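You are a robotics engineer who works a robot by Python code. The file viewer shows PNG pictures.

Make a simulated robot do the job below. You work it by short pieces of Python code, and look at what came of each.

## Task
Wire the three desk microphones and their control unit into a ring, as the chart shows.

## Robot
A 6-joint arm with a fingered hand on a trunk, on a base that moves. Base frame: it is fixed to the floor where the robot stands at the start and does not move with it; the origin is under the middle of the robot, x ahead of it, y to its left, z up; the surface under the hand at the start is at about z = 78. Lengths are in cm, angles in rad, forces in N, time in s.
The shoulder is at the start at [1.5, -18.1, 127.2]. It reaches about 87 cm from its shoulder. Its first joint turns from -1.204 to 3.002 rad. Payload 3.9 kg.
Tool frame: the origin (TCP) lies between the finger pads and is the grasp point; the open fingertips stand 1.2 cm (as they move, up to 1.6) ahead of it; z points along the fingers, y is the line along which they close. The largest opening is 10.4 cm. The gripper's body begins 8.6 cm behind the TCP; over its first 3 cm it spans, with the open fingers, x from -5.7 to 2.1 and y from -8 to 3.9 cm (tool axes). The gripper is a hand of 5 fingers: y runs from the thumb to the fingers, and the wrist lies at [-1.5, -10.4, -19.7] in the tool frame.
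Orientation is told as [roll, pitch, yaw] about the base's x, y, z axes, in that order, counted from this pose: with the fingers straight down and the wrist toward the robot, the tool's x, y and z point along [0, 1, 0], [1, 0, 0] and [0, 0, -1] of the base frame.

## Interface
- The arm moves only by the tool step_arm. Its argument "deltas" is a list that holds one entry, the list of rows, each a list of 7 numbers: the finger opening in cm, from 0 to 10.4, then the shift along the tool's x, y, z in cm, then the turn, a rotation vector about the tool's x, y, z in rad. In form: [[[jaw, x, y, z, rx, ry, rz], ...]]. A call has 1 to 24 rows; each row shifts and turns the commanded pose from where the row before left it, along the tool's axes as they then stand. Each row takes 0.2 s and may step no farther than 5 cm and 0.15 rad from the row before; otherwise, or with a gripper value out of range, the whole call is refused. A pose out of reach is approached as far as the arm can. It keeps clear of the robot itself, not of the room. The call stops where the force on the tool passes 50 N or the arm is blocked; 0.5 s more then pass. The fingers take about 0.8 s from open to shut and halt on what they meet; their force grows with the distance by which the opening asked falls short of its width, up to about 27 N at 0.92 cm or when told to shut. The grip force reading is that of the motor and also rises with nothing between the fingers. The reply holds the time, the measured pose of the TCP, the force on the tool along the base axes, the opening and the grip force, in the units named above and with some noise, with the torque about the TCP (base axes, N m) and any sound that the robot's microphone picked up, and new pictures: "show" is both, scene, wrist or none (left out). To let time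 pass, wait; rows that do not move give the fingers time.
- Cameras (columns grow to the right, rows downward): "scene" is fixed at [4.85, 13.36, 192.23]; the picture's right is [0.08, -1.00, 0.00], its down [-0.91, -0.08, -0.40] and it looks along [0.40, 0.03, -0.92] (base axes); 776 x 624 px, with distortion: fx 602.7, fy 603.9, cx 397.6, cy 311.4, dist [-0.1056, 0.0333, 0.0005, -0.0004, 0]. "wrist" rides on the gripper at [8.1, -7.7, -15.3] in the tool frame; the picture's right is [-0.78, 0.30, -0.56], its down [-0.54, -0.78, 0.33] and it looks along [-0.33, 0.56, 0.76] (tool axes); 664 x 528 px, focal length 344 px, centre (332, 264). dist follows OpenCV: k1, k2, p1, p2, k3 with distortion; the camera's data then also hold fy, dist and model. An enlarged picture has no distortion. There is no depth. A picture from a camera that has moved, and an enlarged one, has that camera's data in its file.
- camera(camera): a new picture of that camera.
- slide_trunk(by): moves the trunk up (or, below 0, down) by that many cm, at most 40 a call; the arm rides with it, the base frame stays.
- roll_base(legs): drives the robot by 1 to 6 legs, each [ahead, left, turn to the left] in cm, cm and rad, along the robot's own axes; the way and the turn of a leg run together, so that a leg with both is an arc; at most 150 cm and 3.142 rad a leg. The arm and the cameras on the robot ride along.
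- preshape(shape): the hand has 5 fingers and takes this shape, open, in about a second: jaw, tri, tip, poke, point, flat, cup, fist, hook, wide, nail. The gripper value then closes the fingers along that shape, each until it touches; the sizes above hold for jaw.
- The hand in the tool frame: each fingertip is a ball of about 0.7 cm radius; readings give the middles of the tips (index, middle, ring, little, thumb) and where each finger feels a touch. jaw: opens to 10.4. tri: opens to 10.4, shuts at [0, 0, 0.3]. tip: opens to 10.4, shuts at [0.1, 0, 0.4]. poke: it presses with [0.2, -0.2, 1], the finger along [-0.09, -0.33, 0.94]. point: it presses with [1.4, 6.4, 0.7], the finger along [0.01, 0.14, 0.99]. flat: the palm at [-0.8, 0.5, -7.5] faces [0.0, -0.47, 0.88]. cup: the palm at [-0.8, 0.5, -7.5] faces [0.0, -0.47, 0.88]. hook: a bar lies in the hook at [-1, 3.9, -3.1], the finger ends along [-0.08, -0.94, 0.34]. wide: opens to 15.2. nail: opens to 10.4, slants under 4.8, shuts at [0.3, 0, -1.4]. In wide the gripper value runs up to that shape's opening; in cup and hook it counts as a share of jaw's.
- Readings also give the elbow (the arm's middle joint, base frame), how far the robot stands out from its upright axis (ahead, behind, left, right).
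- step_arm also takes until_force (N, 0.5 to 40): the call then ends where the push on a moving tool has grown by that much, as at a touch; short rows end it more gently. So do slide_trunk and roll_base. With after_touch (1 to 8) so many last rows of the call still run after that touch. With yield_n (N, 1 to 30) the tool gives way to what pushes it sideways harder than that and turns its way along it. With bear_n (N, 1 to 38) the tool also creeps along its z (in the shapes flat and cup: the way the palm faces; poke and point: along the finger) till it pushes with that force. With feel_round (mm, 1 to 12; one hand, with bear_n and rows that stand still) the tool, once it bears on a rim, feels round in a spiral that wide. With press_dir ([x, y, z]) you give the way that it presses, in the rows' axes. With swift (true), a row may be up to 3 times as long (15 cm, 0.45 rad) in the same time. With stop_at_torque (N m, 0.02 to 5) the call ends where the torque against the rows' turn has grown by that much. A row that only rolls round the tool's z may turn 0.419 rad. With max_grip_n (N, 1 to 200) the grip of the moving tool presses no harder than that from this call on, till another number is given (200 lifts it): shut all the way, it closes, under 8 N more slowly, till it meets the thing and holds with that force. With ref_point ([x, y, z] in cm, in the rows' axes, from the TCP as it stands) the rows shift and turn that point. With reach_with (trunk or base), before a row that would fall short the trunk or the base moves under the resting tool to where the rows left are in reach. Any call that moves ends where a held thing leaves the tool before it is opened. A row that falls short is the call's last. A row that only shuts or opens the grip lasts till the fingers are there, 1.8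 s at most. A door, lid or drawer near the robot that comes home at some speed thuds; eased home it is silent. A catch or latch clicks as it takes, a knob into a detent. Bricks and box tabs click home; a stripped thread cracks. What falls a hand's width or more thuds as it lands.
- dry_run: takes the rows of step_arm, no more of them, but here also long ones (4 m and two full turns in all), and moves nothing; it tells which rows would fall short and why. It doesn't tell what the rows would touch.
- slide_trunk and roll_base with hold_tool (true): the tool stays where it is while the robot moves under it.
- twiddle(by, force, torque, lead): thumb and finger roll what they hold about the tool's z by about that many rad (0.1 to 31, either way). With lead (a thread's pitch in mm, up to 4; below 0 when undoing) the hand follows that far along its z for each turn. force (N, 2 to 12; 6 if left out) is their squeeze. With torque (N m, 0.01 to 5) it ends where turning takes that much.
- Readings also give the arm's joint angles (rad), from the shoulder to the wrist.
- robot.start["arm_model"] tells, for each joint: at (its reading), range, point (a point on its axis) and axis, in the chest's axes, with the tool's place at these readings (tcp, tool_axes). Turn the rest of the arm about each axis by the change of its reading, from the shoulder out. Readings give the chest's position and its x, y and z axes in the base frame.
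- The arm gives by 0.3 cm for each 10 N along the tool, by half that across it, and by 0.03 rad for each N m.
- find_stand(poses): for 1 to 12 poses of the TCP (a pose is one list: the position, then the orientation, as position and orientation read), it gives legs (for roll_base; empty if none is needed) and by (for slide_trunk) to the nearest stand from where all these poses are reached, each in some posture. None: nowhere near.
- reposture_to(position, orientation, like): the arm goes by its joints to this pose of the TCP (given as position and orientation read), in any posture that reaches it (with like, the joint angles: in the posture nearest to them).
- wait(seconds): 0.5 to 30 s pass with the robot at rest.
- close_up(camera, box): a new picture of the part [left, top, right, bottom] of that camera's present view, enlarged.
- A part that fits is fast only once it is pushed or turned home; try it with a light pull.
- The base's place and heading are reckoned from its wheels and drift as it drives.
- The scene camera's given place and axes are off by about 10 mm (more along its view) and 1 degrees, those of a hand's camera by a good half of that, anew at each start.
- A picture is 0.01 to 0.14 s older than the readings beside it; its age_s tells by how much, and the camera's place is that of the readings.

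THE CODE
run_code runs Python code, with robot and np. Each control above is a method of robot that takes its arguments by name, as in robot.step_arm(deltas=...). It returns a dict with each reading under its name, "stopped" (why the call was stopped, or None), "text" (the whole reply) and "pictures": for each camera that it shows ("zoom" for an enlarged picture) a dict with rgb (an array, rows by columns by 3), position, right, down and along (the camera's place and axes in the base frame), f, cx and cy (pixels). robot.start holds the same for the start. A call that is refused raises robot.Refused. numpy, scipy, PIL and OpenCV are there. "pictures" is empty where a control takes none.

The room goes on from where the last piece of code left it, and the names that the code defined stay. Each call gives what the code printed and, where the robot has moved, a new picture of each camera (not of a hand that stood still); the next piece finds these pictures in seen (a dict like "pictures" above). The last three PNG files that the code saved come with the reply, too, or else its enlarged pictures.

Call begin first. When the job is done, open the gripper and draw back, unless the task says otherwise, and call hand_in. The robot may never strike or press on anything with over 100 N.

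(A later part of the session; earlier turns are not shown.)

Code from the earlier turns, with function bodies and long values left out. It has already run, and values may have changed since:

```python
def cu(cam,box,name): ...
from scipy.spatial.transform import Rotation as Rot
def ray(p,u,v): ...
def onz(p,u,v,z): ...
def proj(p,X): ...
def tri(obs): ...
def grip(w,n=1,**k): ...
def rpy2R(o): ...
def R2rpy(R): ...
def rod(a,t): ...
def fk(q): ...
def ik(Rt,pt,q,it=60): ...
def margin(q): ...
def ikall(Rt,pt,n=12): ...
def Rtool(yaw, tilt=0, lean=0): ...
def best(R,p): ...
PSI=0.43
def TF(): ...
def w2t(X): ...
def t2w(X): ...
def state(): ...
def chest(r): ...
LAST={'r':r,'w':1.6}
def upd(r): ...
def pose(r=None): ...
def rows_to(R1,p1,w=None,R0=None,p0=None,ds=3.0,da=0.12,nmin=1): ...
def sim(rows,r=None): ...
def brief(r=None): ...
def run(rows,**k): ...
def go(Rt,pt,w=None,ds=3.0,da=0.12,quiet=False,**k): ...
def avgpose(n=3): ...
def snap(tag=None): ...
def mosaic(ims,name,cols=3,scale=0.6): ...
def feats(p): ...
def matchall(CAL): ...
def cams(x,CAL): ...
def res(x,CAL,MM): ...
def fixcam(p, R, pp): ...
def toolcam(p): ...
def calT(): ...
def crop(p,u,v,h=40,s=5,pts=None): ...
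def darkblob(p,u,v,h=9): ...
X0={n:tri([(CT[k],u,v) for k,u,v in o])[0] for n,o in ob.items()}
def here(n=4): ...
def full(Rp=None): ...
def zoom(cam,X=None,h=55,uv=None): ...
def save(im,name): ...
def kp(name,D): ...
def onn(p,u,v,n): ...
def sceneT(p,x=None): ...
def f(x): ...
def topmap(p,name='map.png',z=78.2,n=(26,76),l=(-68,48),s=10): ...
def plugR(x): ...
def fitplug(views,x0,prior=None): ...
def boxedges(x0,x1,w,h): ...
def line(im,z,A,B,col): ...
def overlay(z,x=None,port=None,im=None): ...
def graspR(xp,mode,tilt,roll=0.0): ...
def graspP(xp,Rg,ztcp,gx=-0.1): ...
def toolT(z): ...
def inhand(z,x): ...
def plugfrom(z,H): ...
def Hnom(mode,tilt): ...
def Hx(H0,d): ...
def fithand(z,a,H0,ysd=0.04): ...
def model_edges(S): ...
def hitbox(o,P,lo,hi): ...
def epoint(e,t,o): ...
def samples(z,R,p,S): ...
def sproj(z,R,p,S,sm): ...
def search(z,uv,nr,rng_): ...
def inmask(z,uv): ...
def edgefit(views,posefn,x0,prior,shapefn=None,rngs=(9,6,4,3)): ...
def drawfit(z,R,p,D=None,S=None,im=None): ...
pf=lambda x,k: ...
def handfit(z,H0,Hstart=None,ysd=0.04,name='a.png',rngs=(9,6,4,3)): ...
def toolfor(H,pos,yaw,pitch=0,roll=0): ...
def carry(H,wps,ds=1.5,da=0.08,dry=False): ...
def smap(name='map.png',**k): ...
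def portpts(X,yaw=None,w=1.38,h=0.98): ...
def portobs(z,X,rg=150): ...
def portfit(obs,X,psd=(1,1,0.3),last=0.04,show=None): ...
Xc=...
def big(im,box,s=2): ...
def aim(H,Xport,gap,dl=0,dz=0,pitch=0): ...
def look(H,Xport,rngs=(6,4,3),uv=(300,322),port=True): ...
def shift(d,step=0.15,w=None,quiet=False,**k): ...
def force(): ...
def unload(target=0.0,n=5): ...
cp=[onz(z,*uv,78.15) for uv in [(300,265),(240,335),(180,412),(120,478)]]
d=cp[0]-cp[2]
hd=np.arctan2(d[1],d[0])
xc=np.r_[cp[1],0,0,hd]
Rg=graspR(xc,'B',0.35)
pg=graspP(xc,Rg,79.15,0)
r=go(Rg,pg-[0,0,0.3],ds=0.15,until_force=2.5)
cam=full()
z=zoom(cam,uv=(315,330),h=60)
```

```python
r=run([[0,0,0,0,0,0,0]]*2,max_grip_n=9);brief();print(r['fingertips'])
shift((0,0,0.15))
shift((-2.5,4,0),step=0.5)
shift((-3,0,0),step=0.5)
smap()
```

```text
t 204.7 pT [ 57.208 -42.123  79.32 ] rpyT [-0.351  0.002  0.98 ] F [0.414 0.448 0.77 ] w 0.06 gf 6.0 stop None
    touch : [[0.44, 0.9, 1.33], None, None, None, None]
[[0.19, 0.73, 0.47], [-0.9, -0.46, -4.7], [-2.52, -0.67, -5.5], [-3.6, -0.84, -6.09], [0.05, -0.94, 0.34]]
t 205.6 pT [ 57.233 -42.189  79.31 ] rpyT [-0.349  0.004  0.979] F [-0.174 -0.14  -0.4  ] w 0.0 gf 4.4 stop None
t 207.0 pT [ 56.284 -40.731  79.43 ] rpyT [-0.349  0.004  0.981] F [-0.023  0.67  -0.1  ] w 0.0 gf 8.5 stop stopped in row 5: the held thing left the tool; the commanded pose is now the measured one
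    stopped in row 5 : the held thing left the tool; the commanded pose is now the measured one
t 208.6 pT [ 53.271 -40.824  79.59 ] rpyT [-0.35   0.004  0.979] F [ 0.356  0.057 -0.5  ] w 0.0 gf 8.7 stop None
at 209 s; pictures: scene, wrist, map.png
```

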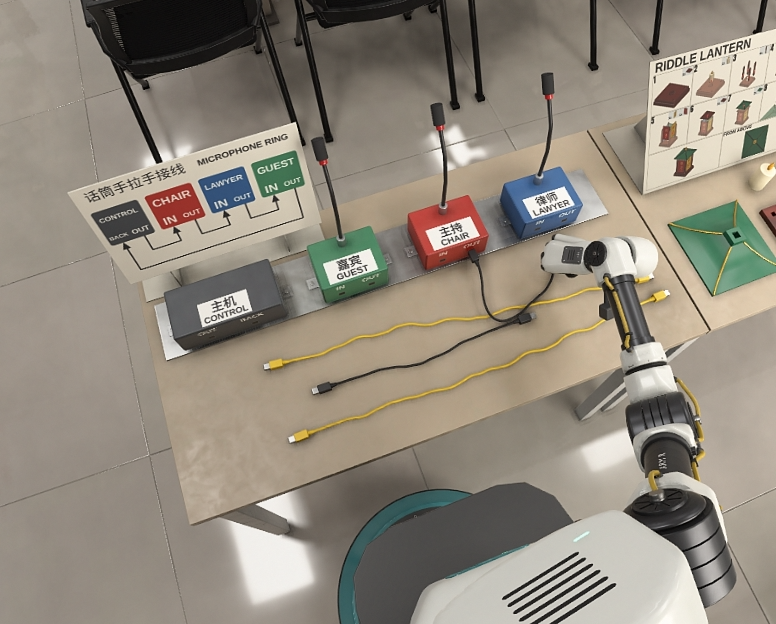

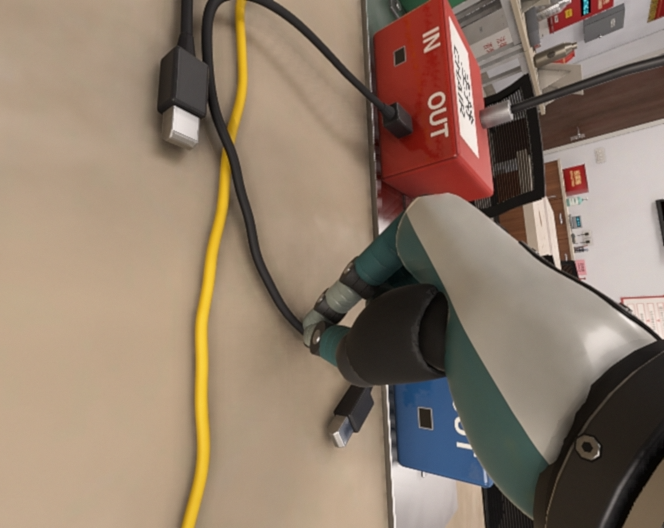

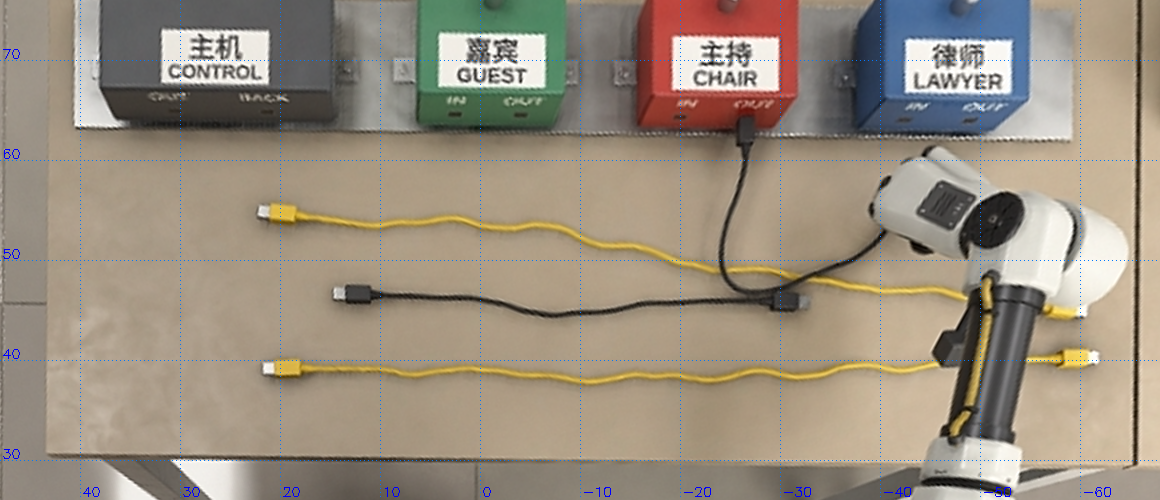

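```python
r=run([[2.8,0,0,0,0,0,0]]);shift((0,0,4),step=1)
go(Rtool(-0.5,0.2),(52,-52,87))
cam=full();z=zoom(cam,(57.5,-45.5,78.5),60);save(z,'a.png');smap()
```

```text
t 211.4 pT [ 53.345 -40.758  83.51 ] rpyT [-0.35   0.004  0.981] F [-0.174 -0.14   0.2  ] w 2.68 gf 0.1 stop None
t 214.7 pT [ 51.872 -52.151  87.06 ] rpyT [ 0.198 -0.001 -0.502] F [1.333 0.269 0.2  ] w 2.68 gf 0.0 stop None
at 217 s; pictures: scene, wrist, a.png, map.png
```

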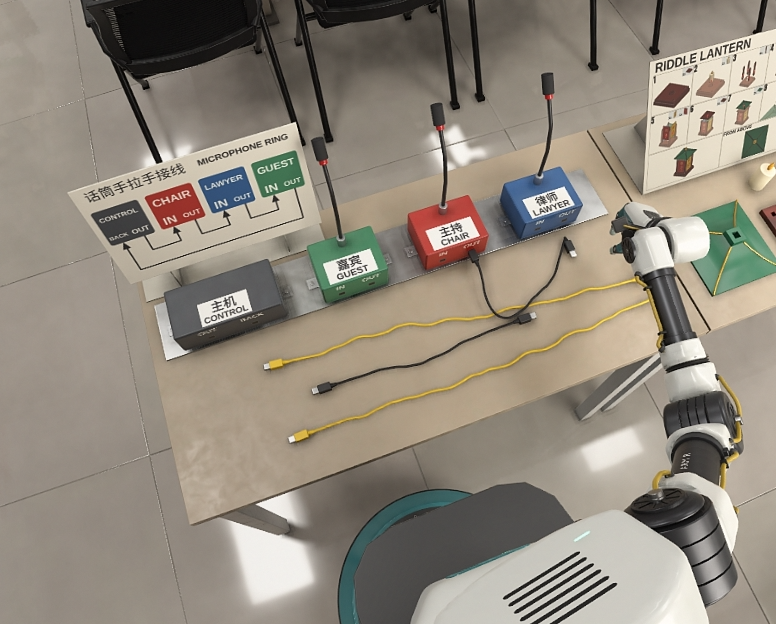

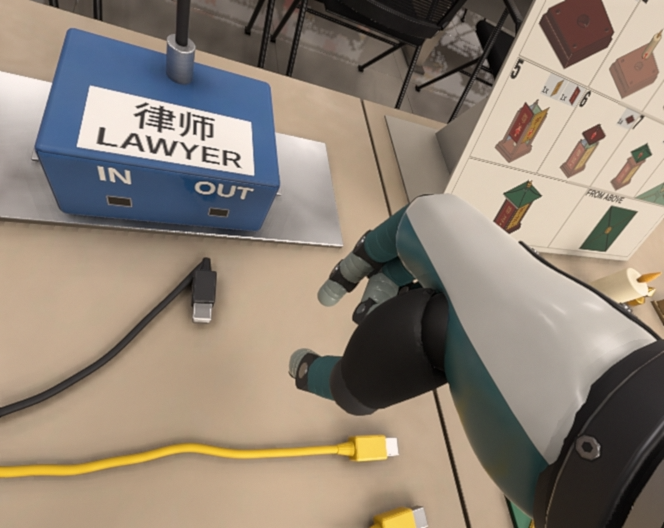

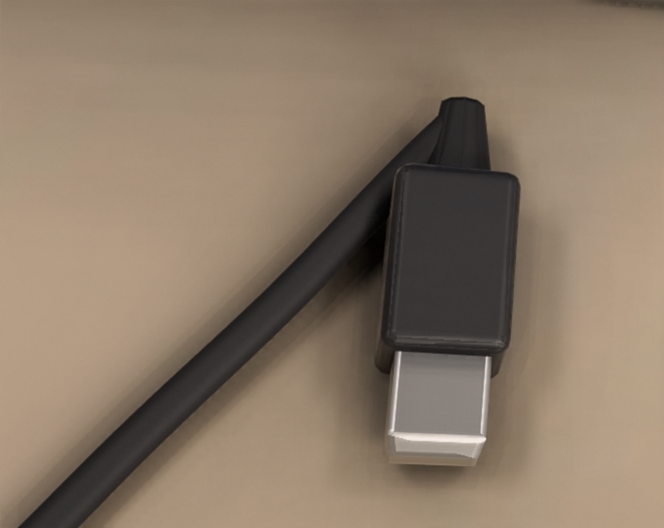

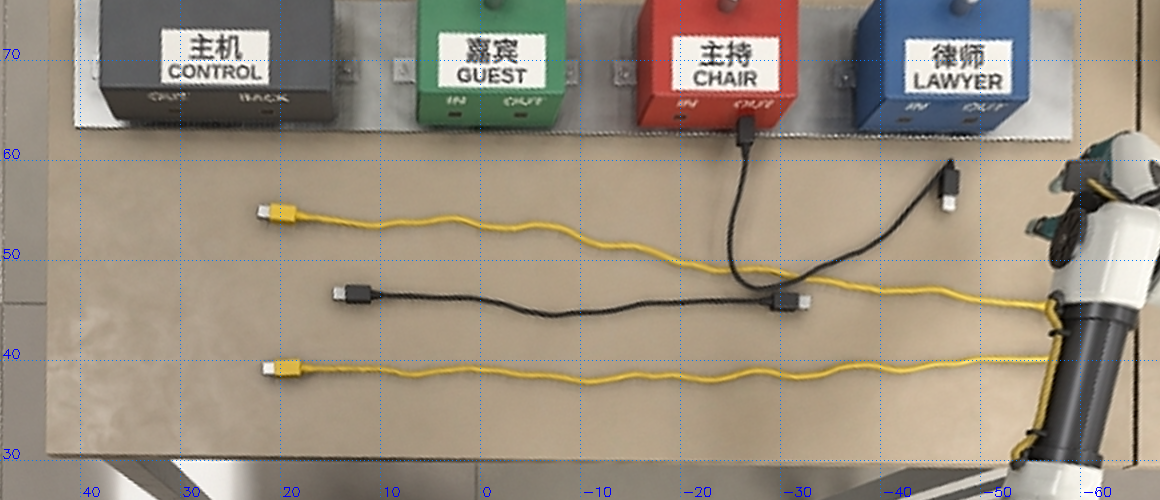

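```python
ZT=78.5
def tablefit(z,ub,um,name='a.png',zs=0.08,rs=0.03,z0=None):
    z0=ZT if z0 is None else z0
    b=onz(z,*ub,z0+0.7);m=onz(z,*um,z0+0.4);x0=np.array([b[0],b[1],z0,0,0,np.arctan2(m[1]-b[1],m[0]-b[0])])
    x,sd,D=edgefit([z],lambda x,k:(plugR(x),x[:3]),x0,lambda x:np.r_[(x[2]-z0)/zs,x[3:5]/rs],rngs=(14,9,5,3))
    print('plug',x,'sd',sd)
    if name: save(drawfit(z,plugR(x),x[:3]),name)
    return x
xp=tablefit(z,(454,258),(440,398),'b.png')
Rg=graspR(xp,'B',-0.15);pg=graspP(xp,Rg,79.1,0.75);pg[1]-=0.15;print(pg,R2rpy(Rg))
go(Rg,pg+[0,0,6],w=2.7)
go(Rg,pg+[0,0,1.8])
cam=full();z=zoom(cam,xp[:3],h=60);save(drawfit(z,plugR(xp),xp[:3]),'a.png')
```

```text
plug [ 57.443 -46.943  78.435   0.014   0.047   3.068] sd [0.031 0.008 0.066 0.009 0.014 0.003]
[ 56.603 -47.027  79.1  ] [ 0.15   0.    -1.644]
t 219.2 pT [ 56.713 -46.968  85.   ] rpyT [ 0.152 -0.004 -1.642] F [-0.273  0.125 -0.3  ] w 2.6 gf 0.0 stop None
t 220.1 pT [ 56.525 -46.97   80.85 ] rpyT [ 0.15   0.006 -1.64 ] F [-0.307 -0.189  0.9  ] w 2.6 gf 0.0 stop None
at 222 s; pictures: scene, wrist, b.png, a.png
```

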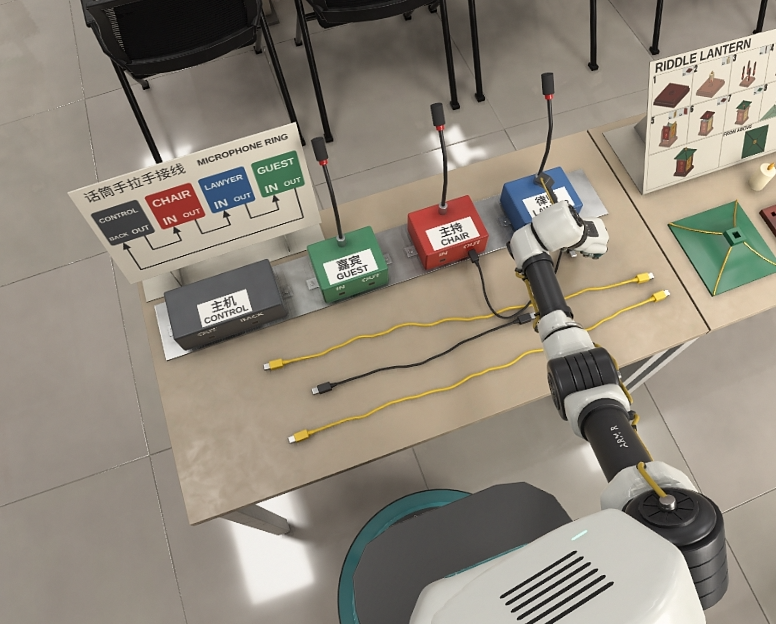

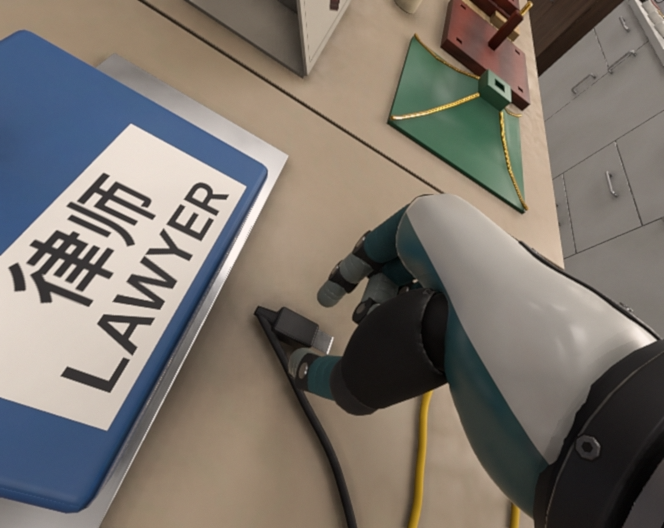

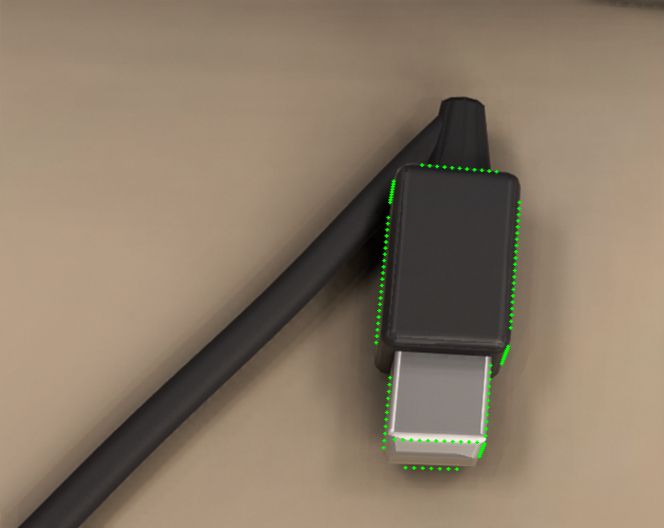

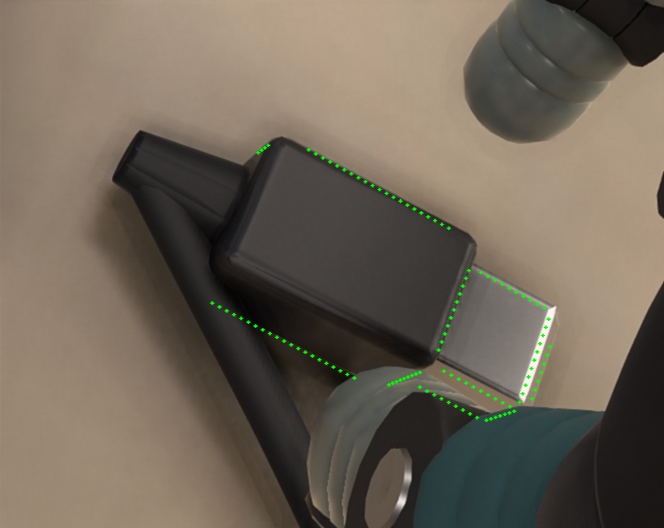

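```python
r=go(Rg,pg-[0,0,0.3],ds=0.2,until_force=2.5)
r=run([[0,0,0,0,0,0,0]]*2,max_grip_n=15);brief()
shift((0,0,1.5),step=0.5)
cam=full();z=zoom(cam,uv=(310,328),h=55);save(z,'a.png')
```

```text
t 224.5 pT [ 56.586 -47.053  79.47 ] rpyT [ 0.147  0.001 -1.651] F [-1.292 -0.178  1.3  ] w 2.85 gf 0.0 stop stopped in row 9: the force on the tool changed by as much as was asked; the commanded pose now lies on the row's line, as far along as the tool got
    stopped in row 9 : the force on the tool changed by as much as was asked; the commanded pose now lies on the row's line, as far along as the tool got
t 226.1 pT [ 56.459 -46.994  79.68 ] rpyT [ 0.149  0.001 -1.653] F [-0.069  0.714  1.49 ] w 0.69 gf 14.2 stop None
    touch : [[0.22, 0.88, 0.56], None, None, None, [0.08, -0.69, 0.28]]
t 227.3 pT [ 56.56  -46.919  81.15 ] rpyT [ 0.147 -0.001 -1.653] F [-0.273  0.125  1.3  ] w 0.71 gf 14.6 stop None
    touch : [[0.07, 0.68, 0.38], None, None, None, [-0.23, -0.97, 0.24]]
at 230 s; pictures: scene, wrist, a.png
```

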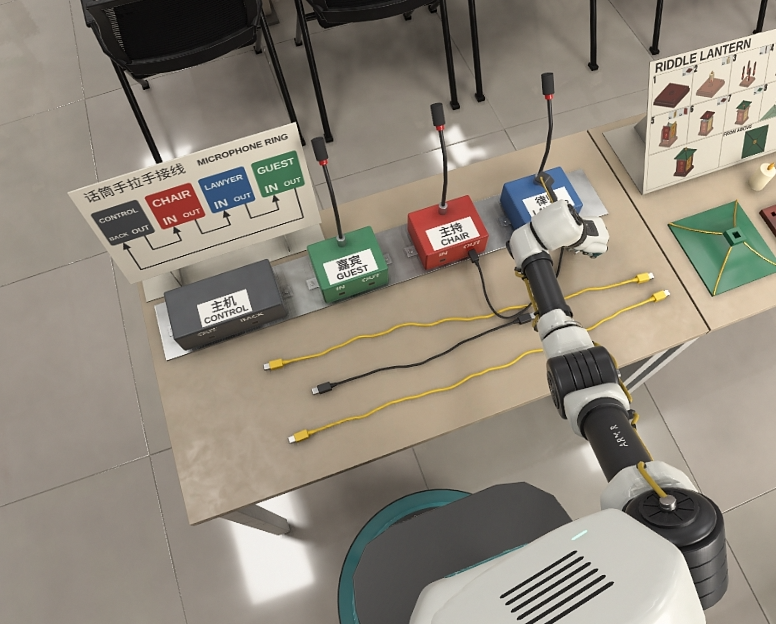

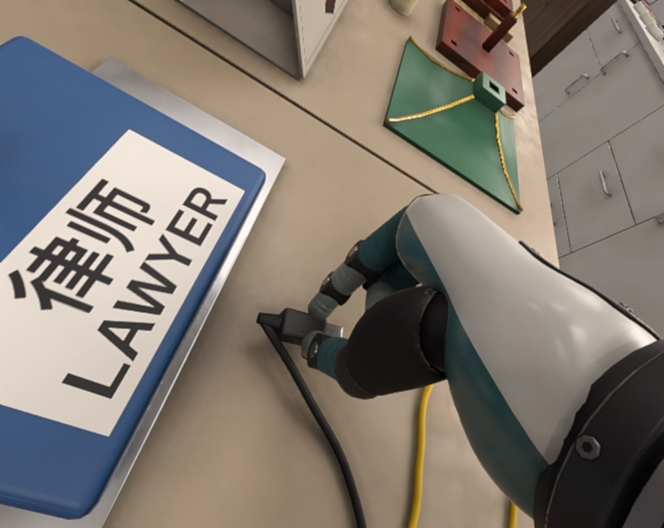

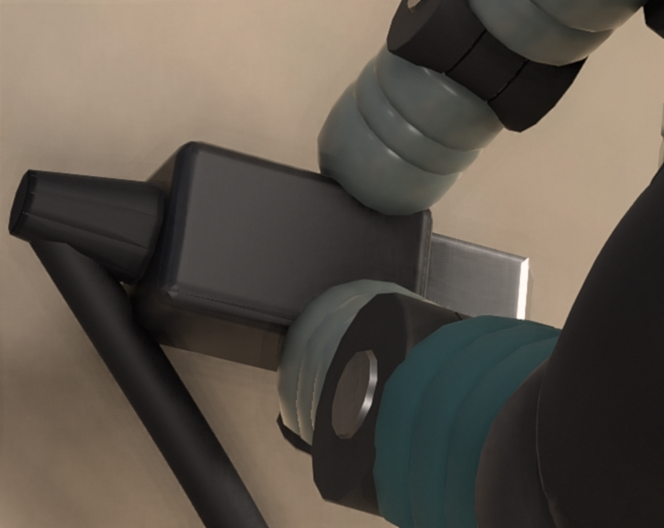

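```python
go(Rtool(-0.9,0.1),(53.5,-50,80.8),ds=1,da=0.06)
go(Rtool(0.35,0.05),(52,-51,80.6),ds=1,da=0.06)
r=shift((0,0,-1.4),step=0.15,until_force=2.5)
cam=full();z=zoom(cam,uv=(310,328),h=55);save(z,'b.png')
run([[1.6,0,0,0,0,0,0],[2.2,0,0,0,0,0,0],[2.9,0,0,0,0,0,0]]);shift((0,0,3),step=1)
go(Rtool(0.3,-0.3),(50,-56,85))
cam=full();z=zoom(cam,(52,-50.5,78.5),60);save(z,'a.png');smap()
```

```text
t 232.6 pT [ 53.495 -50.123  80.82 ] rpyT [ 0.105 -0.002 -0.9  ] F [ 0.712  0.113 -0.4  ] w 0.73 gf 14.8 stop None
    touch : [[0.59, 0.6, 0.49], None, None, None, [-0.2, -0.81, 0.13]]
t 237.7 pT [ 51.918 -50.995  80.49 ] rpyT [0.052 0.008 0.355] F [1.117 0.038 0.6  ] w 0.63 gf 14.9 stop None
    touch : [[0.3, 0.74, 0.47], None, None, None, [-0.24, -0.81, 0.32]]
t 239.8 pT [ 52.052 -51.255  79.8  ] rpyT [0.051 0.006 0.353] F [0.712 0.113 0.7  ] w 0.66 gf 14.9 stop stopped in row 8: the force on the tool changed by as much as was asked; the commanded pose now lies on the row's line, as far along as the tool got
    touch : [[0.37, 0.71, 0.39], None, None, None, [0.04, -0.87, 0.28]]
    stopped in row 8 : the force on the tool changed by as much as was asked; the commanded pose now lies on the row's line, as far along as the tool got
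t 246.7 pT [ 51.842 -51.016  82.73 ] rpyT [0.052 0.007 0.354] F [ 0.852 -0.061 -0.2  ] w 2.56 gf 0.1 stop None
t 248.0 pT [ 49.988 -56.018  85.08 ] rpyT [-0.307  0.     0.298] F [-0.379  0.614  0.7  ] w 2.56 gf 0.2 stop None
at 250 s; pictures: scene, wrist, b.png, a.png, map.png
```

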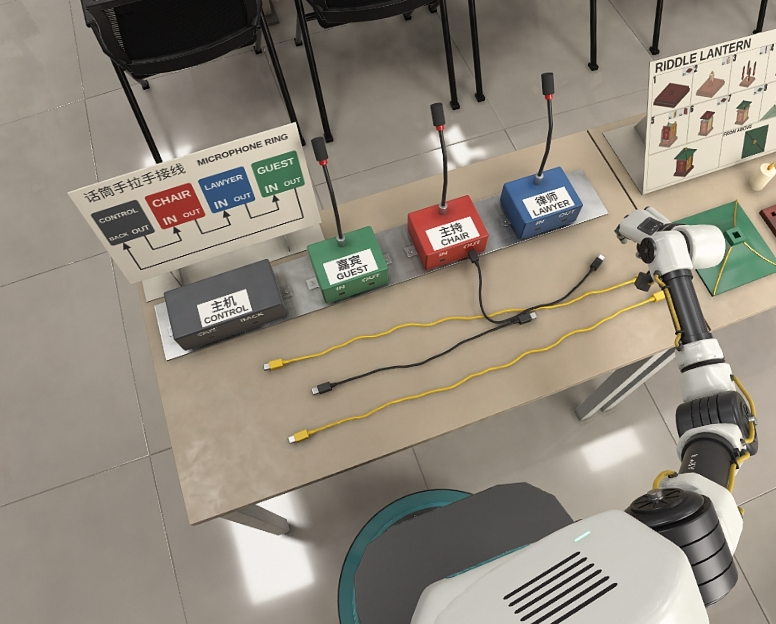

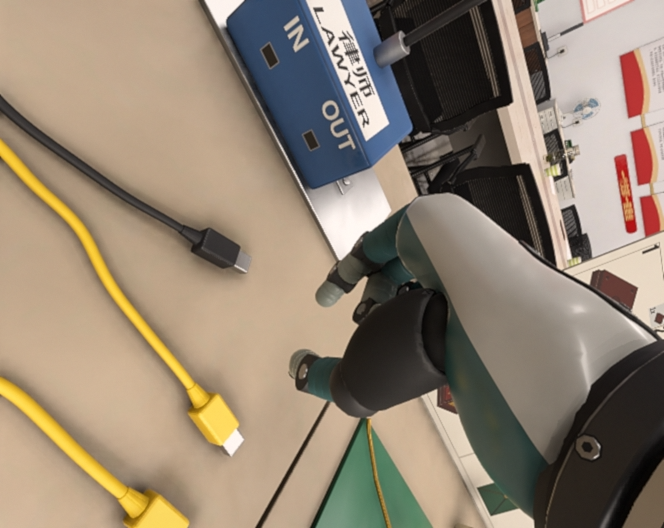

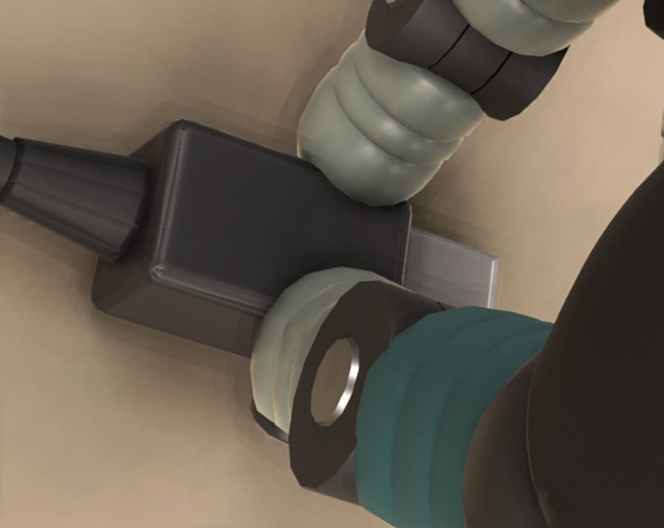

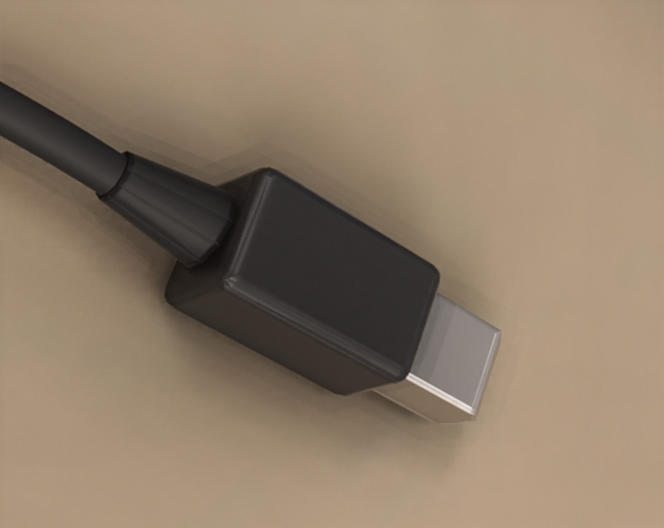

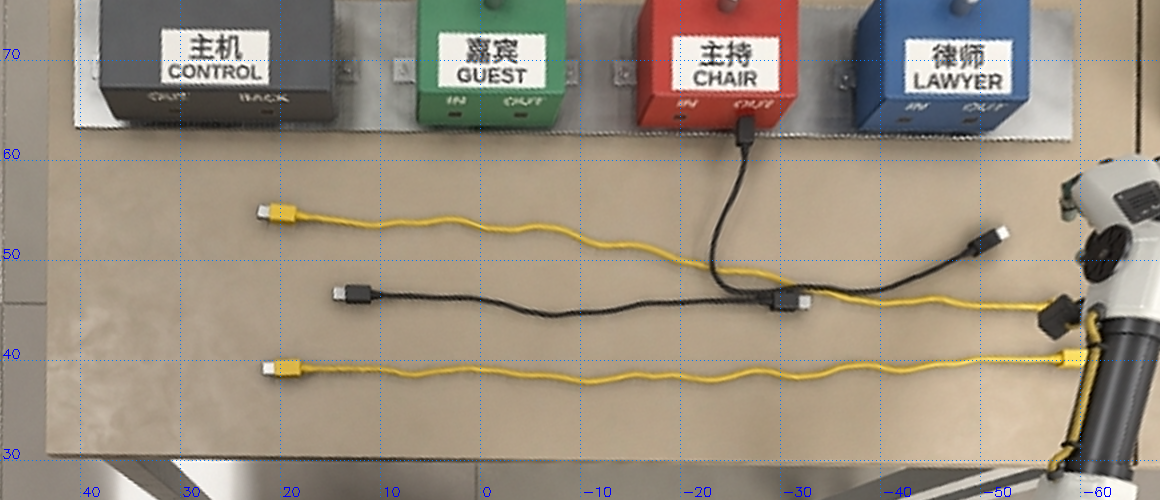

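```python
xp=tablefit(z,(335,272),(457,355),'b.png')
def evalpath(poses,db=(0,0),q=None,dth=0):
    # poses: list of (R_table,p_table); base shifted by db (n,l)
    r=LAST['r'];C,c=chest(r);c=c+t2w([db[0],db[1],0]);C=rod([0,0,1],dth)@C;q=np.array(r['joint angles']) if q is None else q
    Rp,pp=fk(q)[:2];out=[]
    for R,p in poses:
        R1=C.T@TF()@R;p1=C.T@(t2w(p)-c);rv=Rot.from_matrix(Rp.T@R1).as_rotvec();mm=9;n=12
        for s in np.linspace(0,1,n+1)[1:]:
            q,ok=ik(Rp@Rot.from_rotvec(rv*s).as_matrix(),pp+(p1-pp)*s,q,20);mm=min(mm,margin(q) if ok else -1)
        out.append(round(float(mm),2));Rp,pp=R1,p1
    return out,q.round(2)
HB=Hnom('B',0.62)
path=[toolfor(HB,xp[:3],xp[5]),toolfor(HB,(52,-44,82),-0.4),toolfor(HB,(55,-41,82),0),toolfor(HB,(62,-41,81.1),0)]
for db in [(0,0),(0,-8),(0,-14),(0,-20),(4,-14)]: print(db,evalpath(path,db))
```

```text
plug [ 51.527 -50.524  78.514   0.002   0.059  -1.037] sd [0.032 0.013 0.047 0.01  0.007 0.005]
(0, 0) ([0.99, 1.01, 0.65, -1.0], array([ 0.88,  0.5 ,  0.  ,  0.53,  1.19, -1.38, -2.4 ]))
(0, -8) ([0.84, 0.85, 0.71, 0.69], array([ 0.78,  0.41,  0.  ,  0.73,  1.13, -1.28, -2.24]))
(0, -14) ([0.69, 0.7, 0.72, 0.71], array([ 0.64,  0.33,  0.  ,  1.01,  1.05, -1.27, -2.06]))
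(0, -20) ([0.53, 0.53, 0.66, 0.62], array([ 0.58,  0.22,  0.  ,  1.15,  0.93, -1.26, -1.95]))
(4, -14) ([0.73, 0.66, 0.67, 0.72], array([ 0.46,  0.37,  0.  ,  1.27,  1.09, -1.29, -1.95]))
at 250 s; pictures: b.png
```

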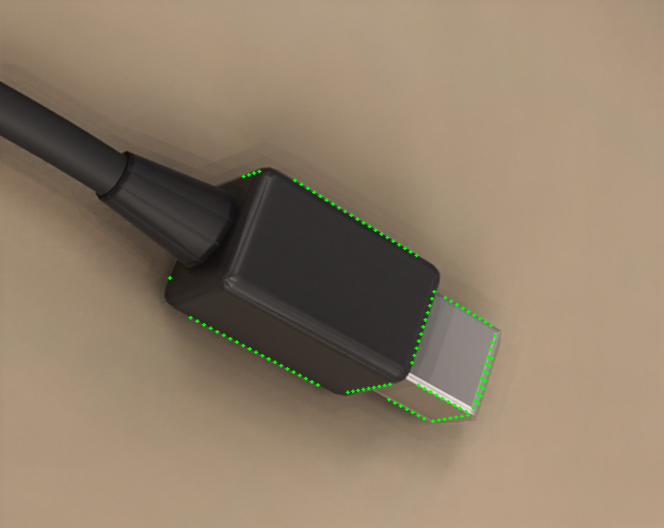

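```python
def basepos(): 
    b=LAST['r']['robot x, y, heading'];return w2t([b[0],b[1],0])[:2],b[2]-PSI
def rollto(n,l):
    (bn,bl),h=basepos();d=rod([0,0,1],-h)@np.array([n-bn,l-bl,0])
    r=upd(robot.roll_base(legs=[[float(d[0]),float(d[1]),0]]));brief();print('base',basepos())
go(Rtool(0.3,-0.3),(50,-40,89))
rollto(1,-13)
go(Rtool(0.5,-0.45),(51,-53,84))
cam=full();z=zoom(cam,xp[:3],55);save(z,'a.png')
zp=zoom(cam,X0['lawIN'],45);PO=[portobs(zp,X0['lawIN']-[0,0,0.1])];Xc,_=portfit(PO,X0['lawIN']-[0,0,0.1]);save(overlay(zp,port=Xc),'b.png')
```

```text
t 252.3 pT [ 50.233 -40.013  88.96 ] rpyT [-0.302 -0.002  0.297] F [-0.64  -0.916  0.2  ] w 2.56 gf 0.1 stop None
t 254.6 pT [ 51.184 -54.971  89.05 ] rpyT [-0.304  0.     0.301] F [ 0.541 -1.458 -0.3  ] w 2.56 gf 0.1 stop None
base (array([  1.129, -12.939]), -0.0030000000000000027)
t 255.7 pT [ 50.849 -53.014  84.01 ] rpyT [-0.452  0.003  0.496] F [0.739 0.651 0.6  ] w 2.56 gf 0.1 stop None
port [ 62.61  -41.168  81.127] sd [0.118 0.043 0.071] view offs [-0. -0.  0.] res 0.3
at 258 s; pictures: scene, wrist, a.png, b.png
```

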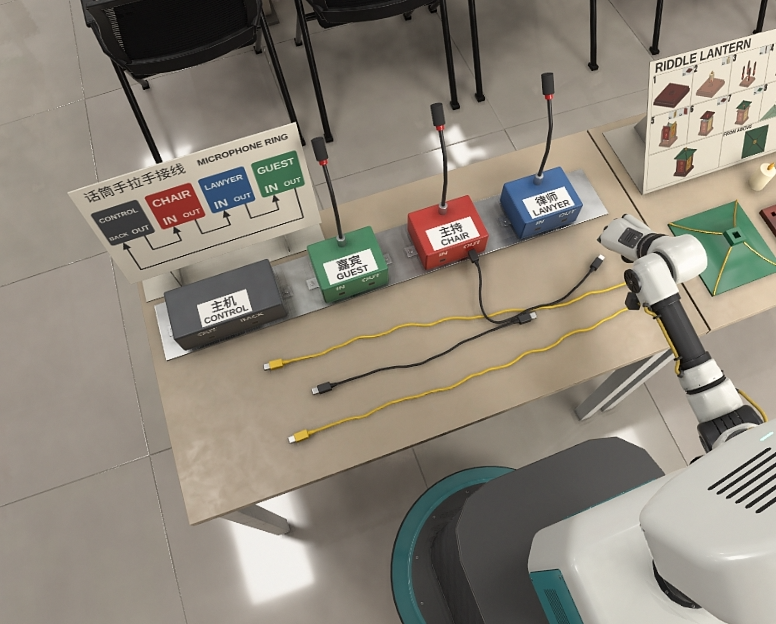

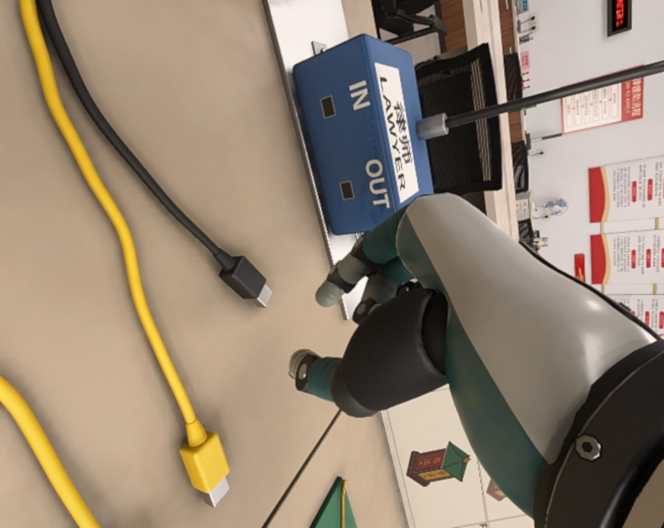

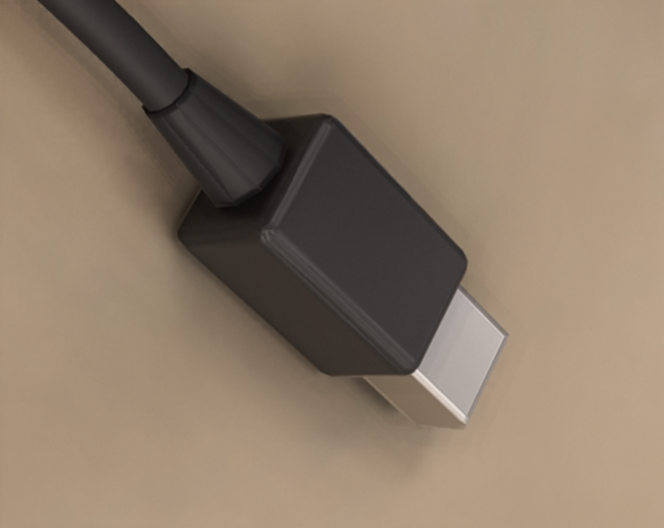

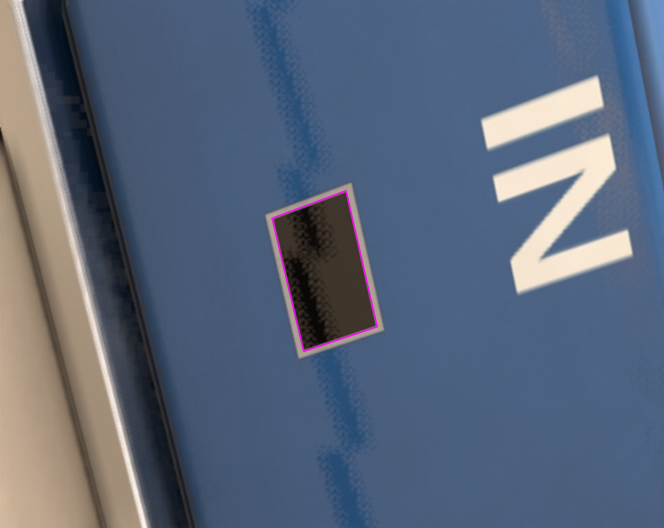

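```python
xp=tablefit(z,(365,240),(462,352),'b.png')
def refit(xp,h=55,name='a.png',rngs=(14,9,5,3),z0=None):
    z0=ZT if z0 is None else z0
    cam=full();z=zoom(cam,xp[:3],h);z['excl']=[(THUMB_OPEN*z['f']+[z['cx'],z['cy']]).tolist()]
    x,sd,D=edgefit([z],lambda x,k:(plugR(x),x[:3]),xp,lambda x:np.r_[(x[2]-z0)/0.06,x[3:5]/0.02],rngs=rngs)
    print('plug',x,'sd',sd);save(drawfit(z,plugR(x),x[:3]),name);return x,z
THUMB_OPEN=(np.array([(287,360),(296,346),(312,346),(322,354),(340,352),(352,320),(420,280),(664,330),(664,528),(287,528)],float)-[332,264])/344.1
TILT=0.62;GX=-0.3
Rg=graspR(xp,'B',TILT);pg=graspP(xp,Rg,79.1,GX);print(pg,R2rpy(Rg))
go(Rg,pg+[0,0,4],w=3.0)
go(Rg,pg+[0,0,1.8])
xp,z=refit(xp)
```

```text
plug [ 51.559 -50.359  78.501   0.003   0.042  -1.042] sd [0.036 0.018 0.039 0.01  0.006 0.005]
[ 51.329 -49.967  79.1  ] [-0.62   0.     0.528]
t 258.7 pT [ 51.333 -49.825  83.23 ] rpyT [-0.62  -0.005  0.528] F [-0.398 -0.148  1.   ] w 2.64 gf 0.0 stop None
t 259.8 pT [ 51.298 -50.117  80.83 ] rpyT [-0.619 -0.003  0.529] F [-0.167 -0.364 -0.8  ] w 2.64 gf 0.0 stop None
plug [ 51.647 -50.441  78.538  -0.003   0.     -1.06 ] sd [0.03  0.021 0.021 0.01  0.004 0.004]
at 262 s; pictures: scene, wrist, b.png, a.png
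```

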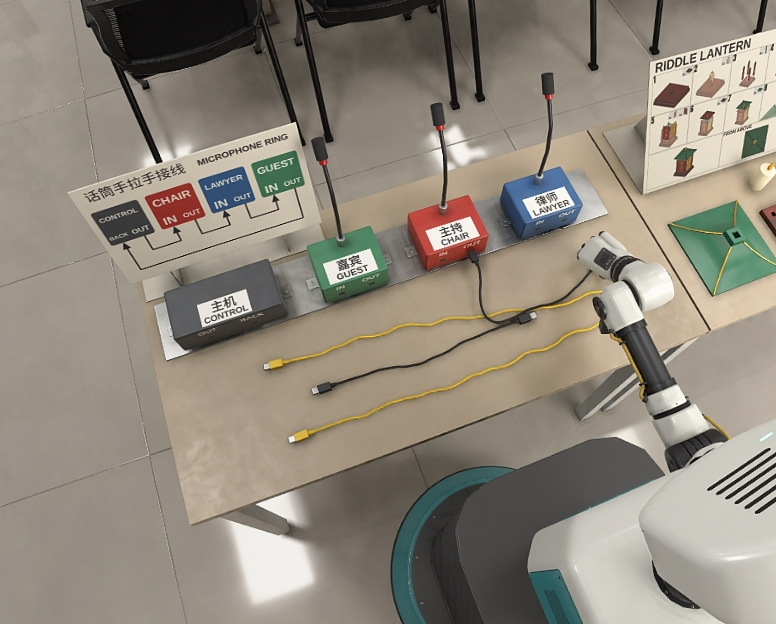

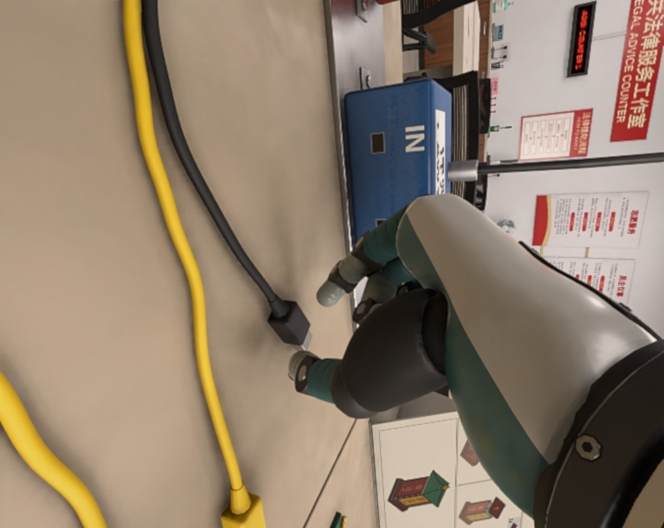

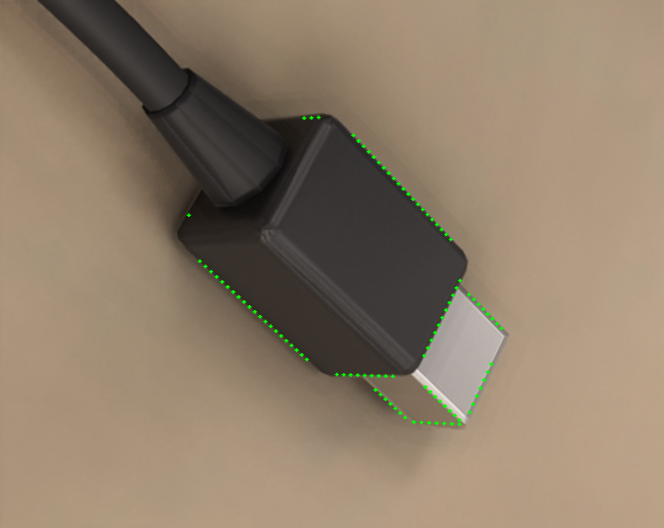

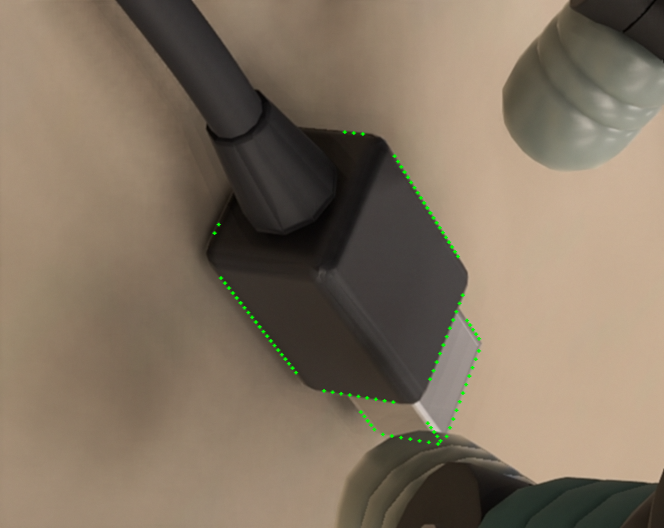

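```python
def descend_close(xp,mode,tilt,gx,fmax=15):
    Rg=graspR(xp,mode,tilt);pg=graspP(xp,Rg,79.0,gx)
    r=go(Rg,pg-[0,0,0.2],ds=0.2,until_force=3)
    Rb,pb=here(2)
    r=run([[0,0,0,0,0,0,0]]*2,max_grip_n=fmax);brief()
    Ra,pa=here(2);R=TF().T@Ra;p=w2t(pa)
    He=(R.T@plugR(xp),R.T@(xp[:3]-p));print('expected in hand',He[1],'height of tcp over plug',p[2]-xp[2]);return He
He=descend_close(xp,'B',TILT,GX)
shift((0,0,2.5),step=0.6)
cam=full();z=zoom(cam,uv=(312,330),h=45);save(z,'a.png')
save(drawfit(toolcam(z),*He),'b.png')
```

```text
t 264.7 pT [ 51.497 -50.186  79.2  ] rpyT [-0.623  0.004  0.519] F [-0.667 -1.454  0.2  ] w 3.12 gf 0.0 stop stopped in row 11: the force on the tool changed by as much as was asked; the commanded pose now lies on the row's line, as far along as the tool got
    stopped in row 11 : the force on the tool changed by as much as was asked; the commanded pose now lies on the row's line, as far along as the tool got
t 266.6 pT [ 51.596 -50.089  79.17 ] rpyT [-0.623  0.001  0.52 ] F [0.454 0.463 1.9  ] w 0.34 gf 10.3 stop None
    touch : [[0.08, 1.02, 0.8], None, None, None, [0.03, -0.81, 0.35]]
expected in hand [ 0.233 -0.068  0.845] height of tcp over plug 0.8220283173325811
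t 269.3 pT [ 51.517 -49.998  81.7  ] rpyT [-0.621  0.002  0.519] F [ 0.197 -0.53  -0.6  ] w 0.98 gf 7.0 stop None
    touch : [[0.13, 0.83, 0.42], None, None, None, [0.1, -0.81, 0.25]]
at 271 s; pictures: scene, wrist, a.png, b.png
```

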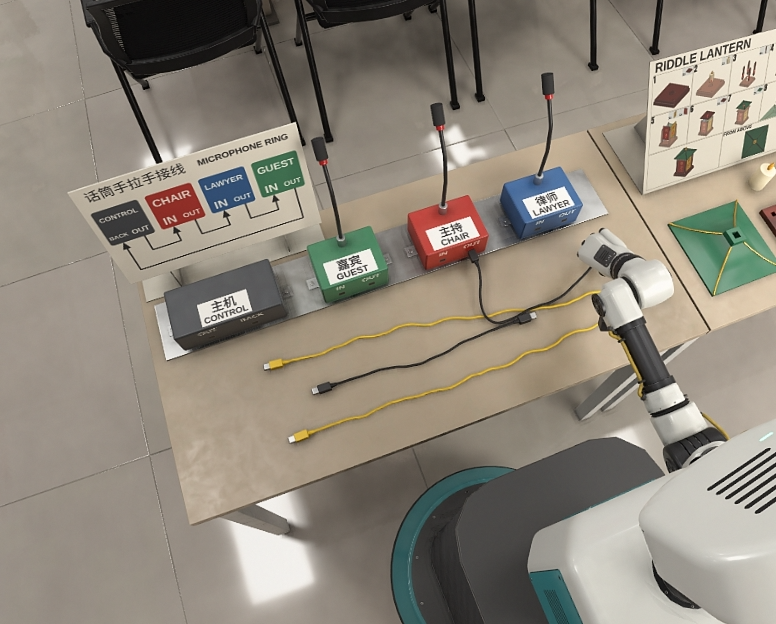

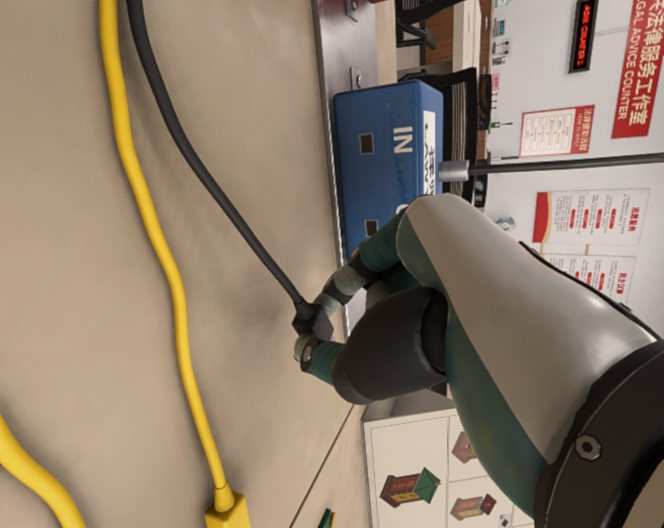

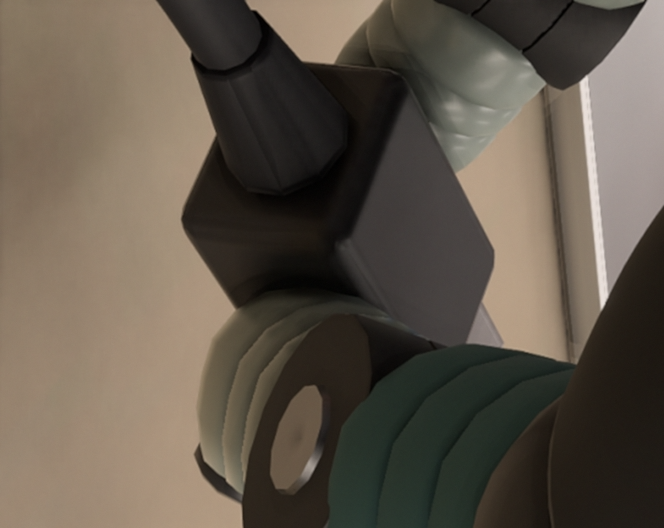

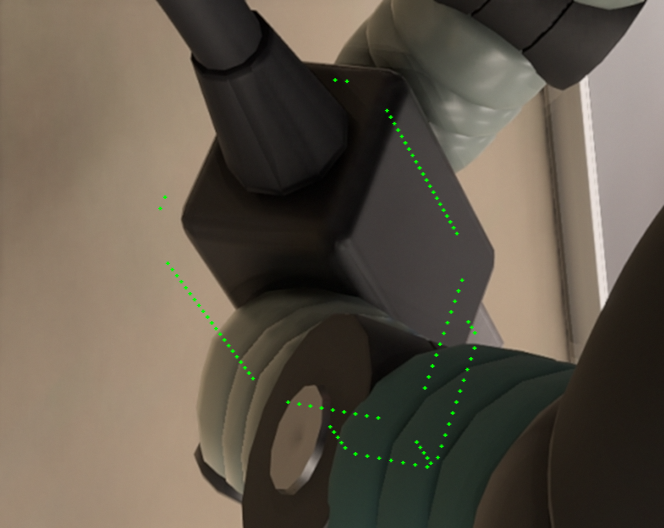

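```python
r=run([[0,0,0,0,0,0,0]]*3,max_grip_n=27);brief();print(r['fingertips'])
cam=full();z=zoom(cam,uv=(312,325),h=45);save(z,'b.png')
H0=Hnom('B',TILT)
Hs=(He[0],He[1]+[-0.1,0.05,-0.15])
H=handfit(z,H0,Hs,rngs=(16,10,6,3));print(H[1])
```

```text
t 272.0 pT [ 51.517 -49.975  81.73 ] rpyT [-0.621  0.003  0.519] F [-0.005  0.013 -0.24 ] w 1.01 gf 11.8 stop None
    touch : [[0.09, 0.79, 0.44], None, None, None, [0.0, -0.74, 0.3]]
[[0.14, 1.18, 0.45], [-0.85, -0.19, -5.9], [-2.51, -0.48, -6.5], [-3.66, -0.63, -7.09], [0.0, -1.4, 0.34]]
inhand d [ 0.036 -0.007 -0.032  0.002 -0.003 -0.034] sd [0.034 0.018 0.019 0.015 0.006 0.006] tip [-2.048 -0.096  2.212]
[ 0.112 -0.007  0.68 ]
at 274 s; pictures: scene, wrist, b.png, a.png
```

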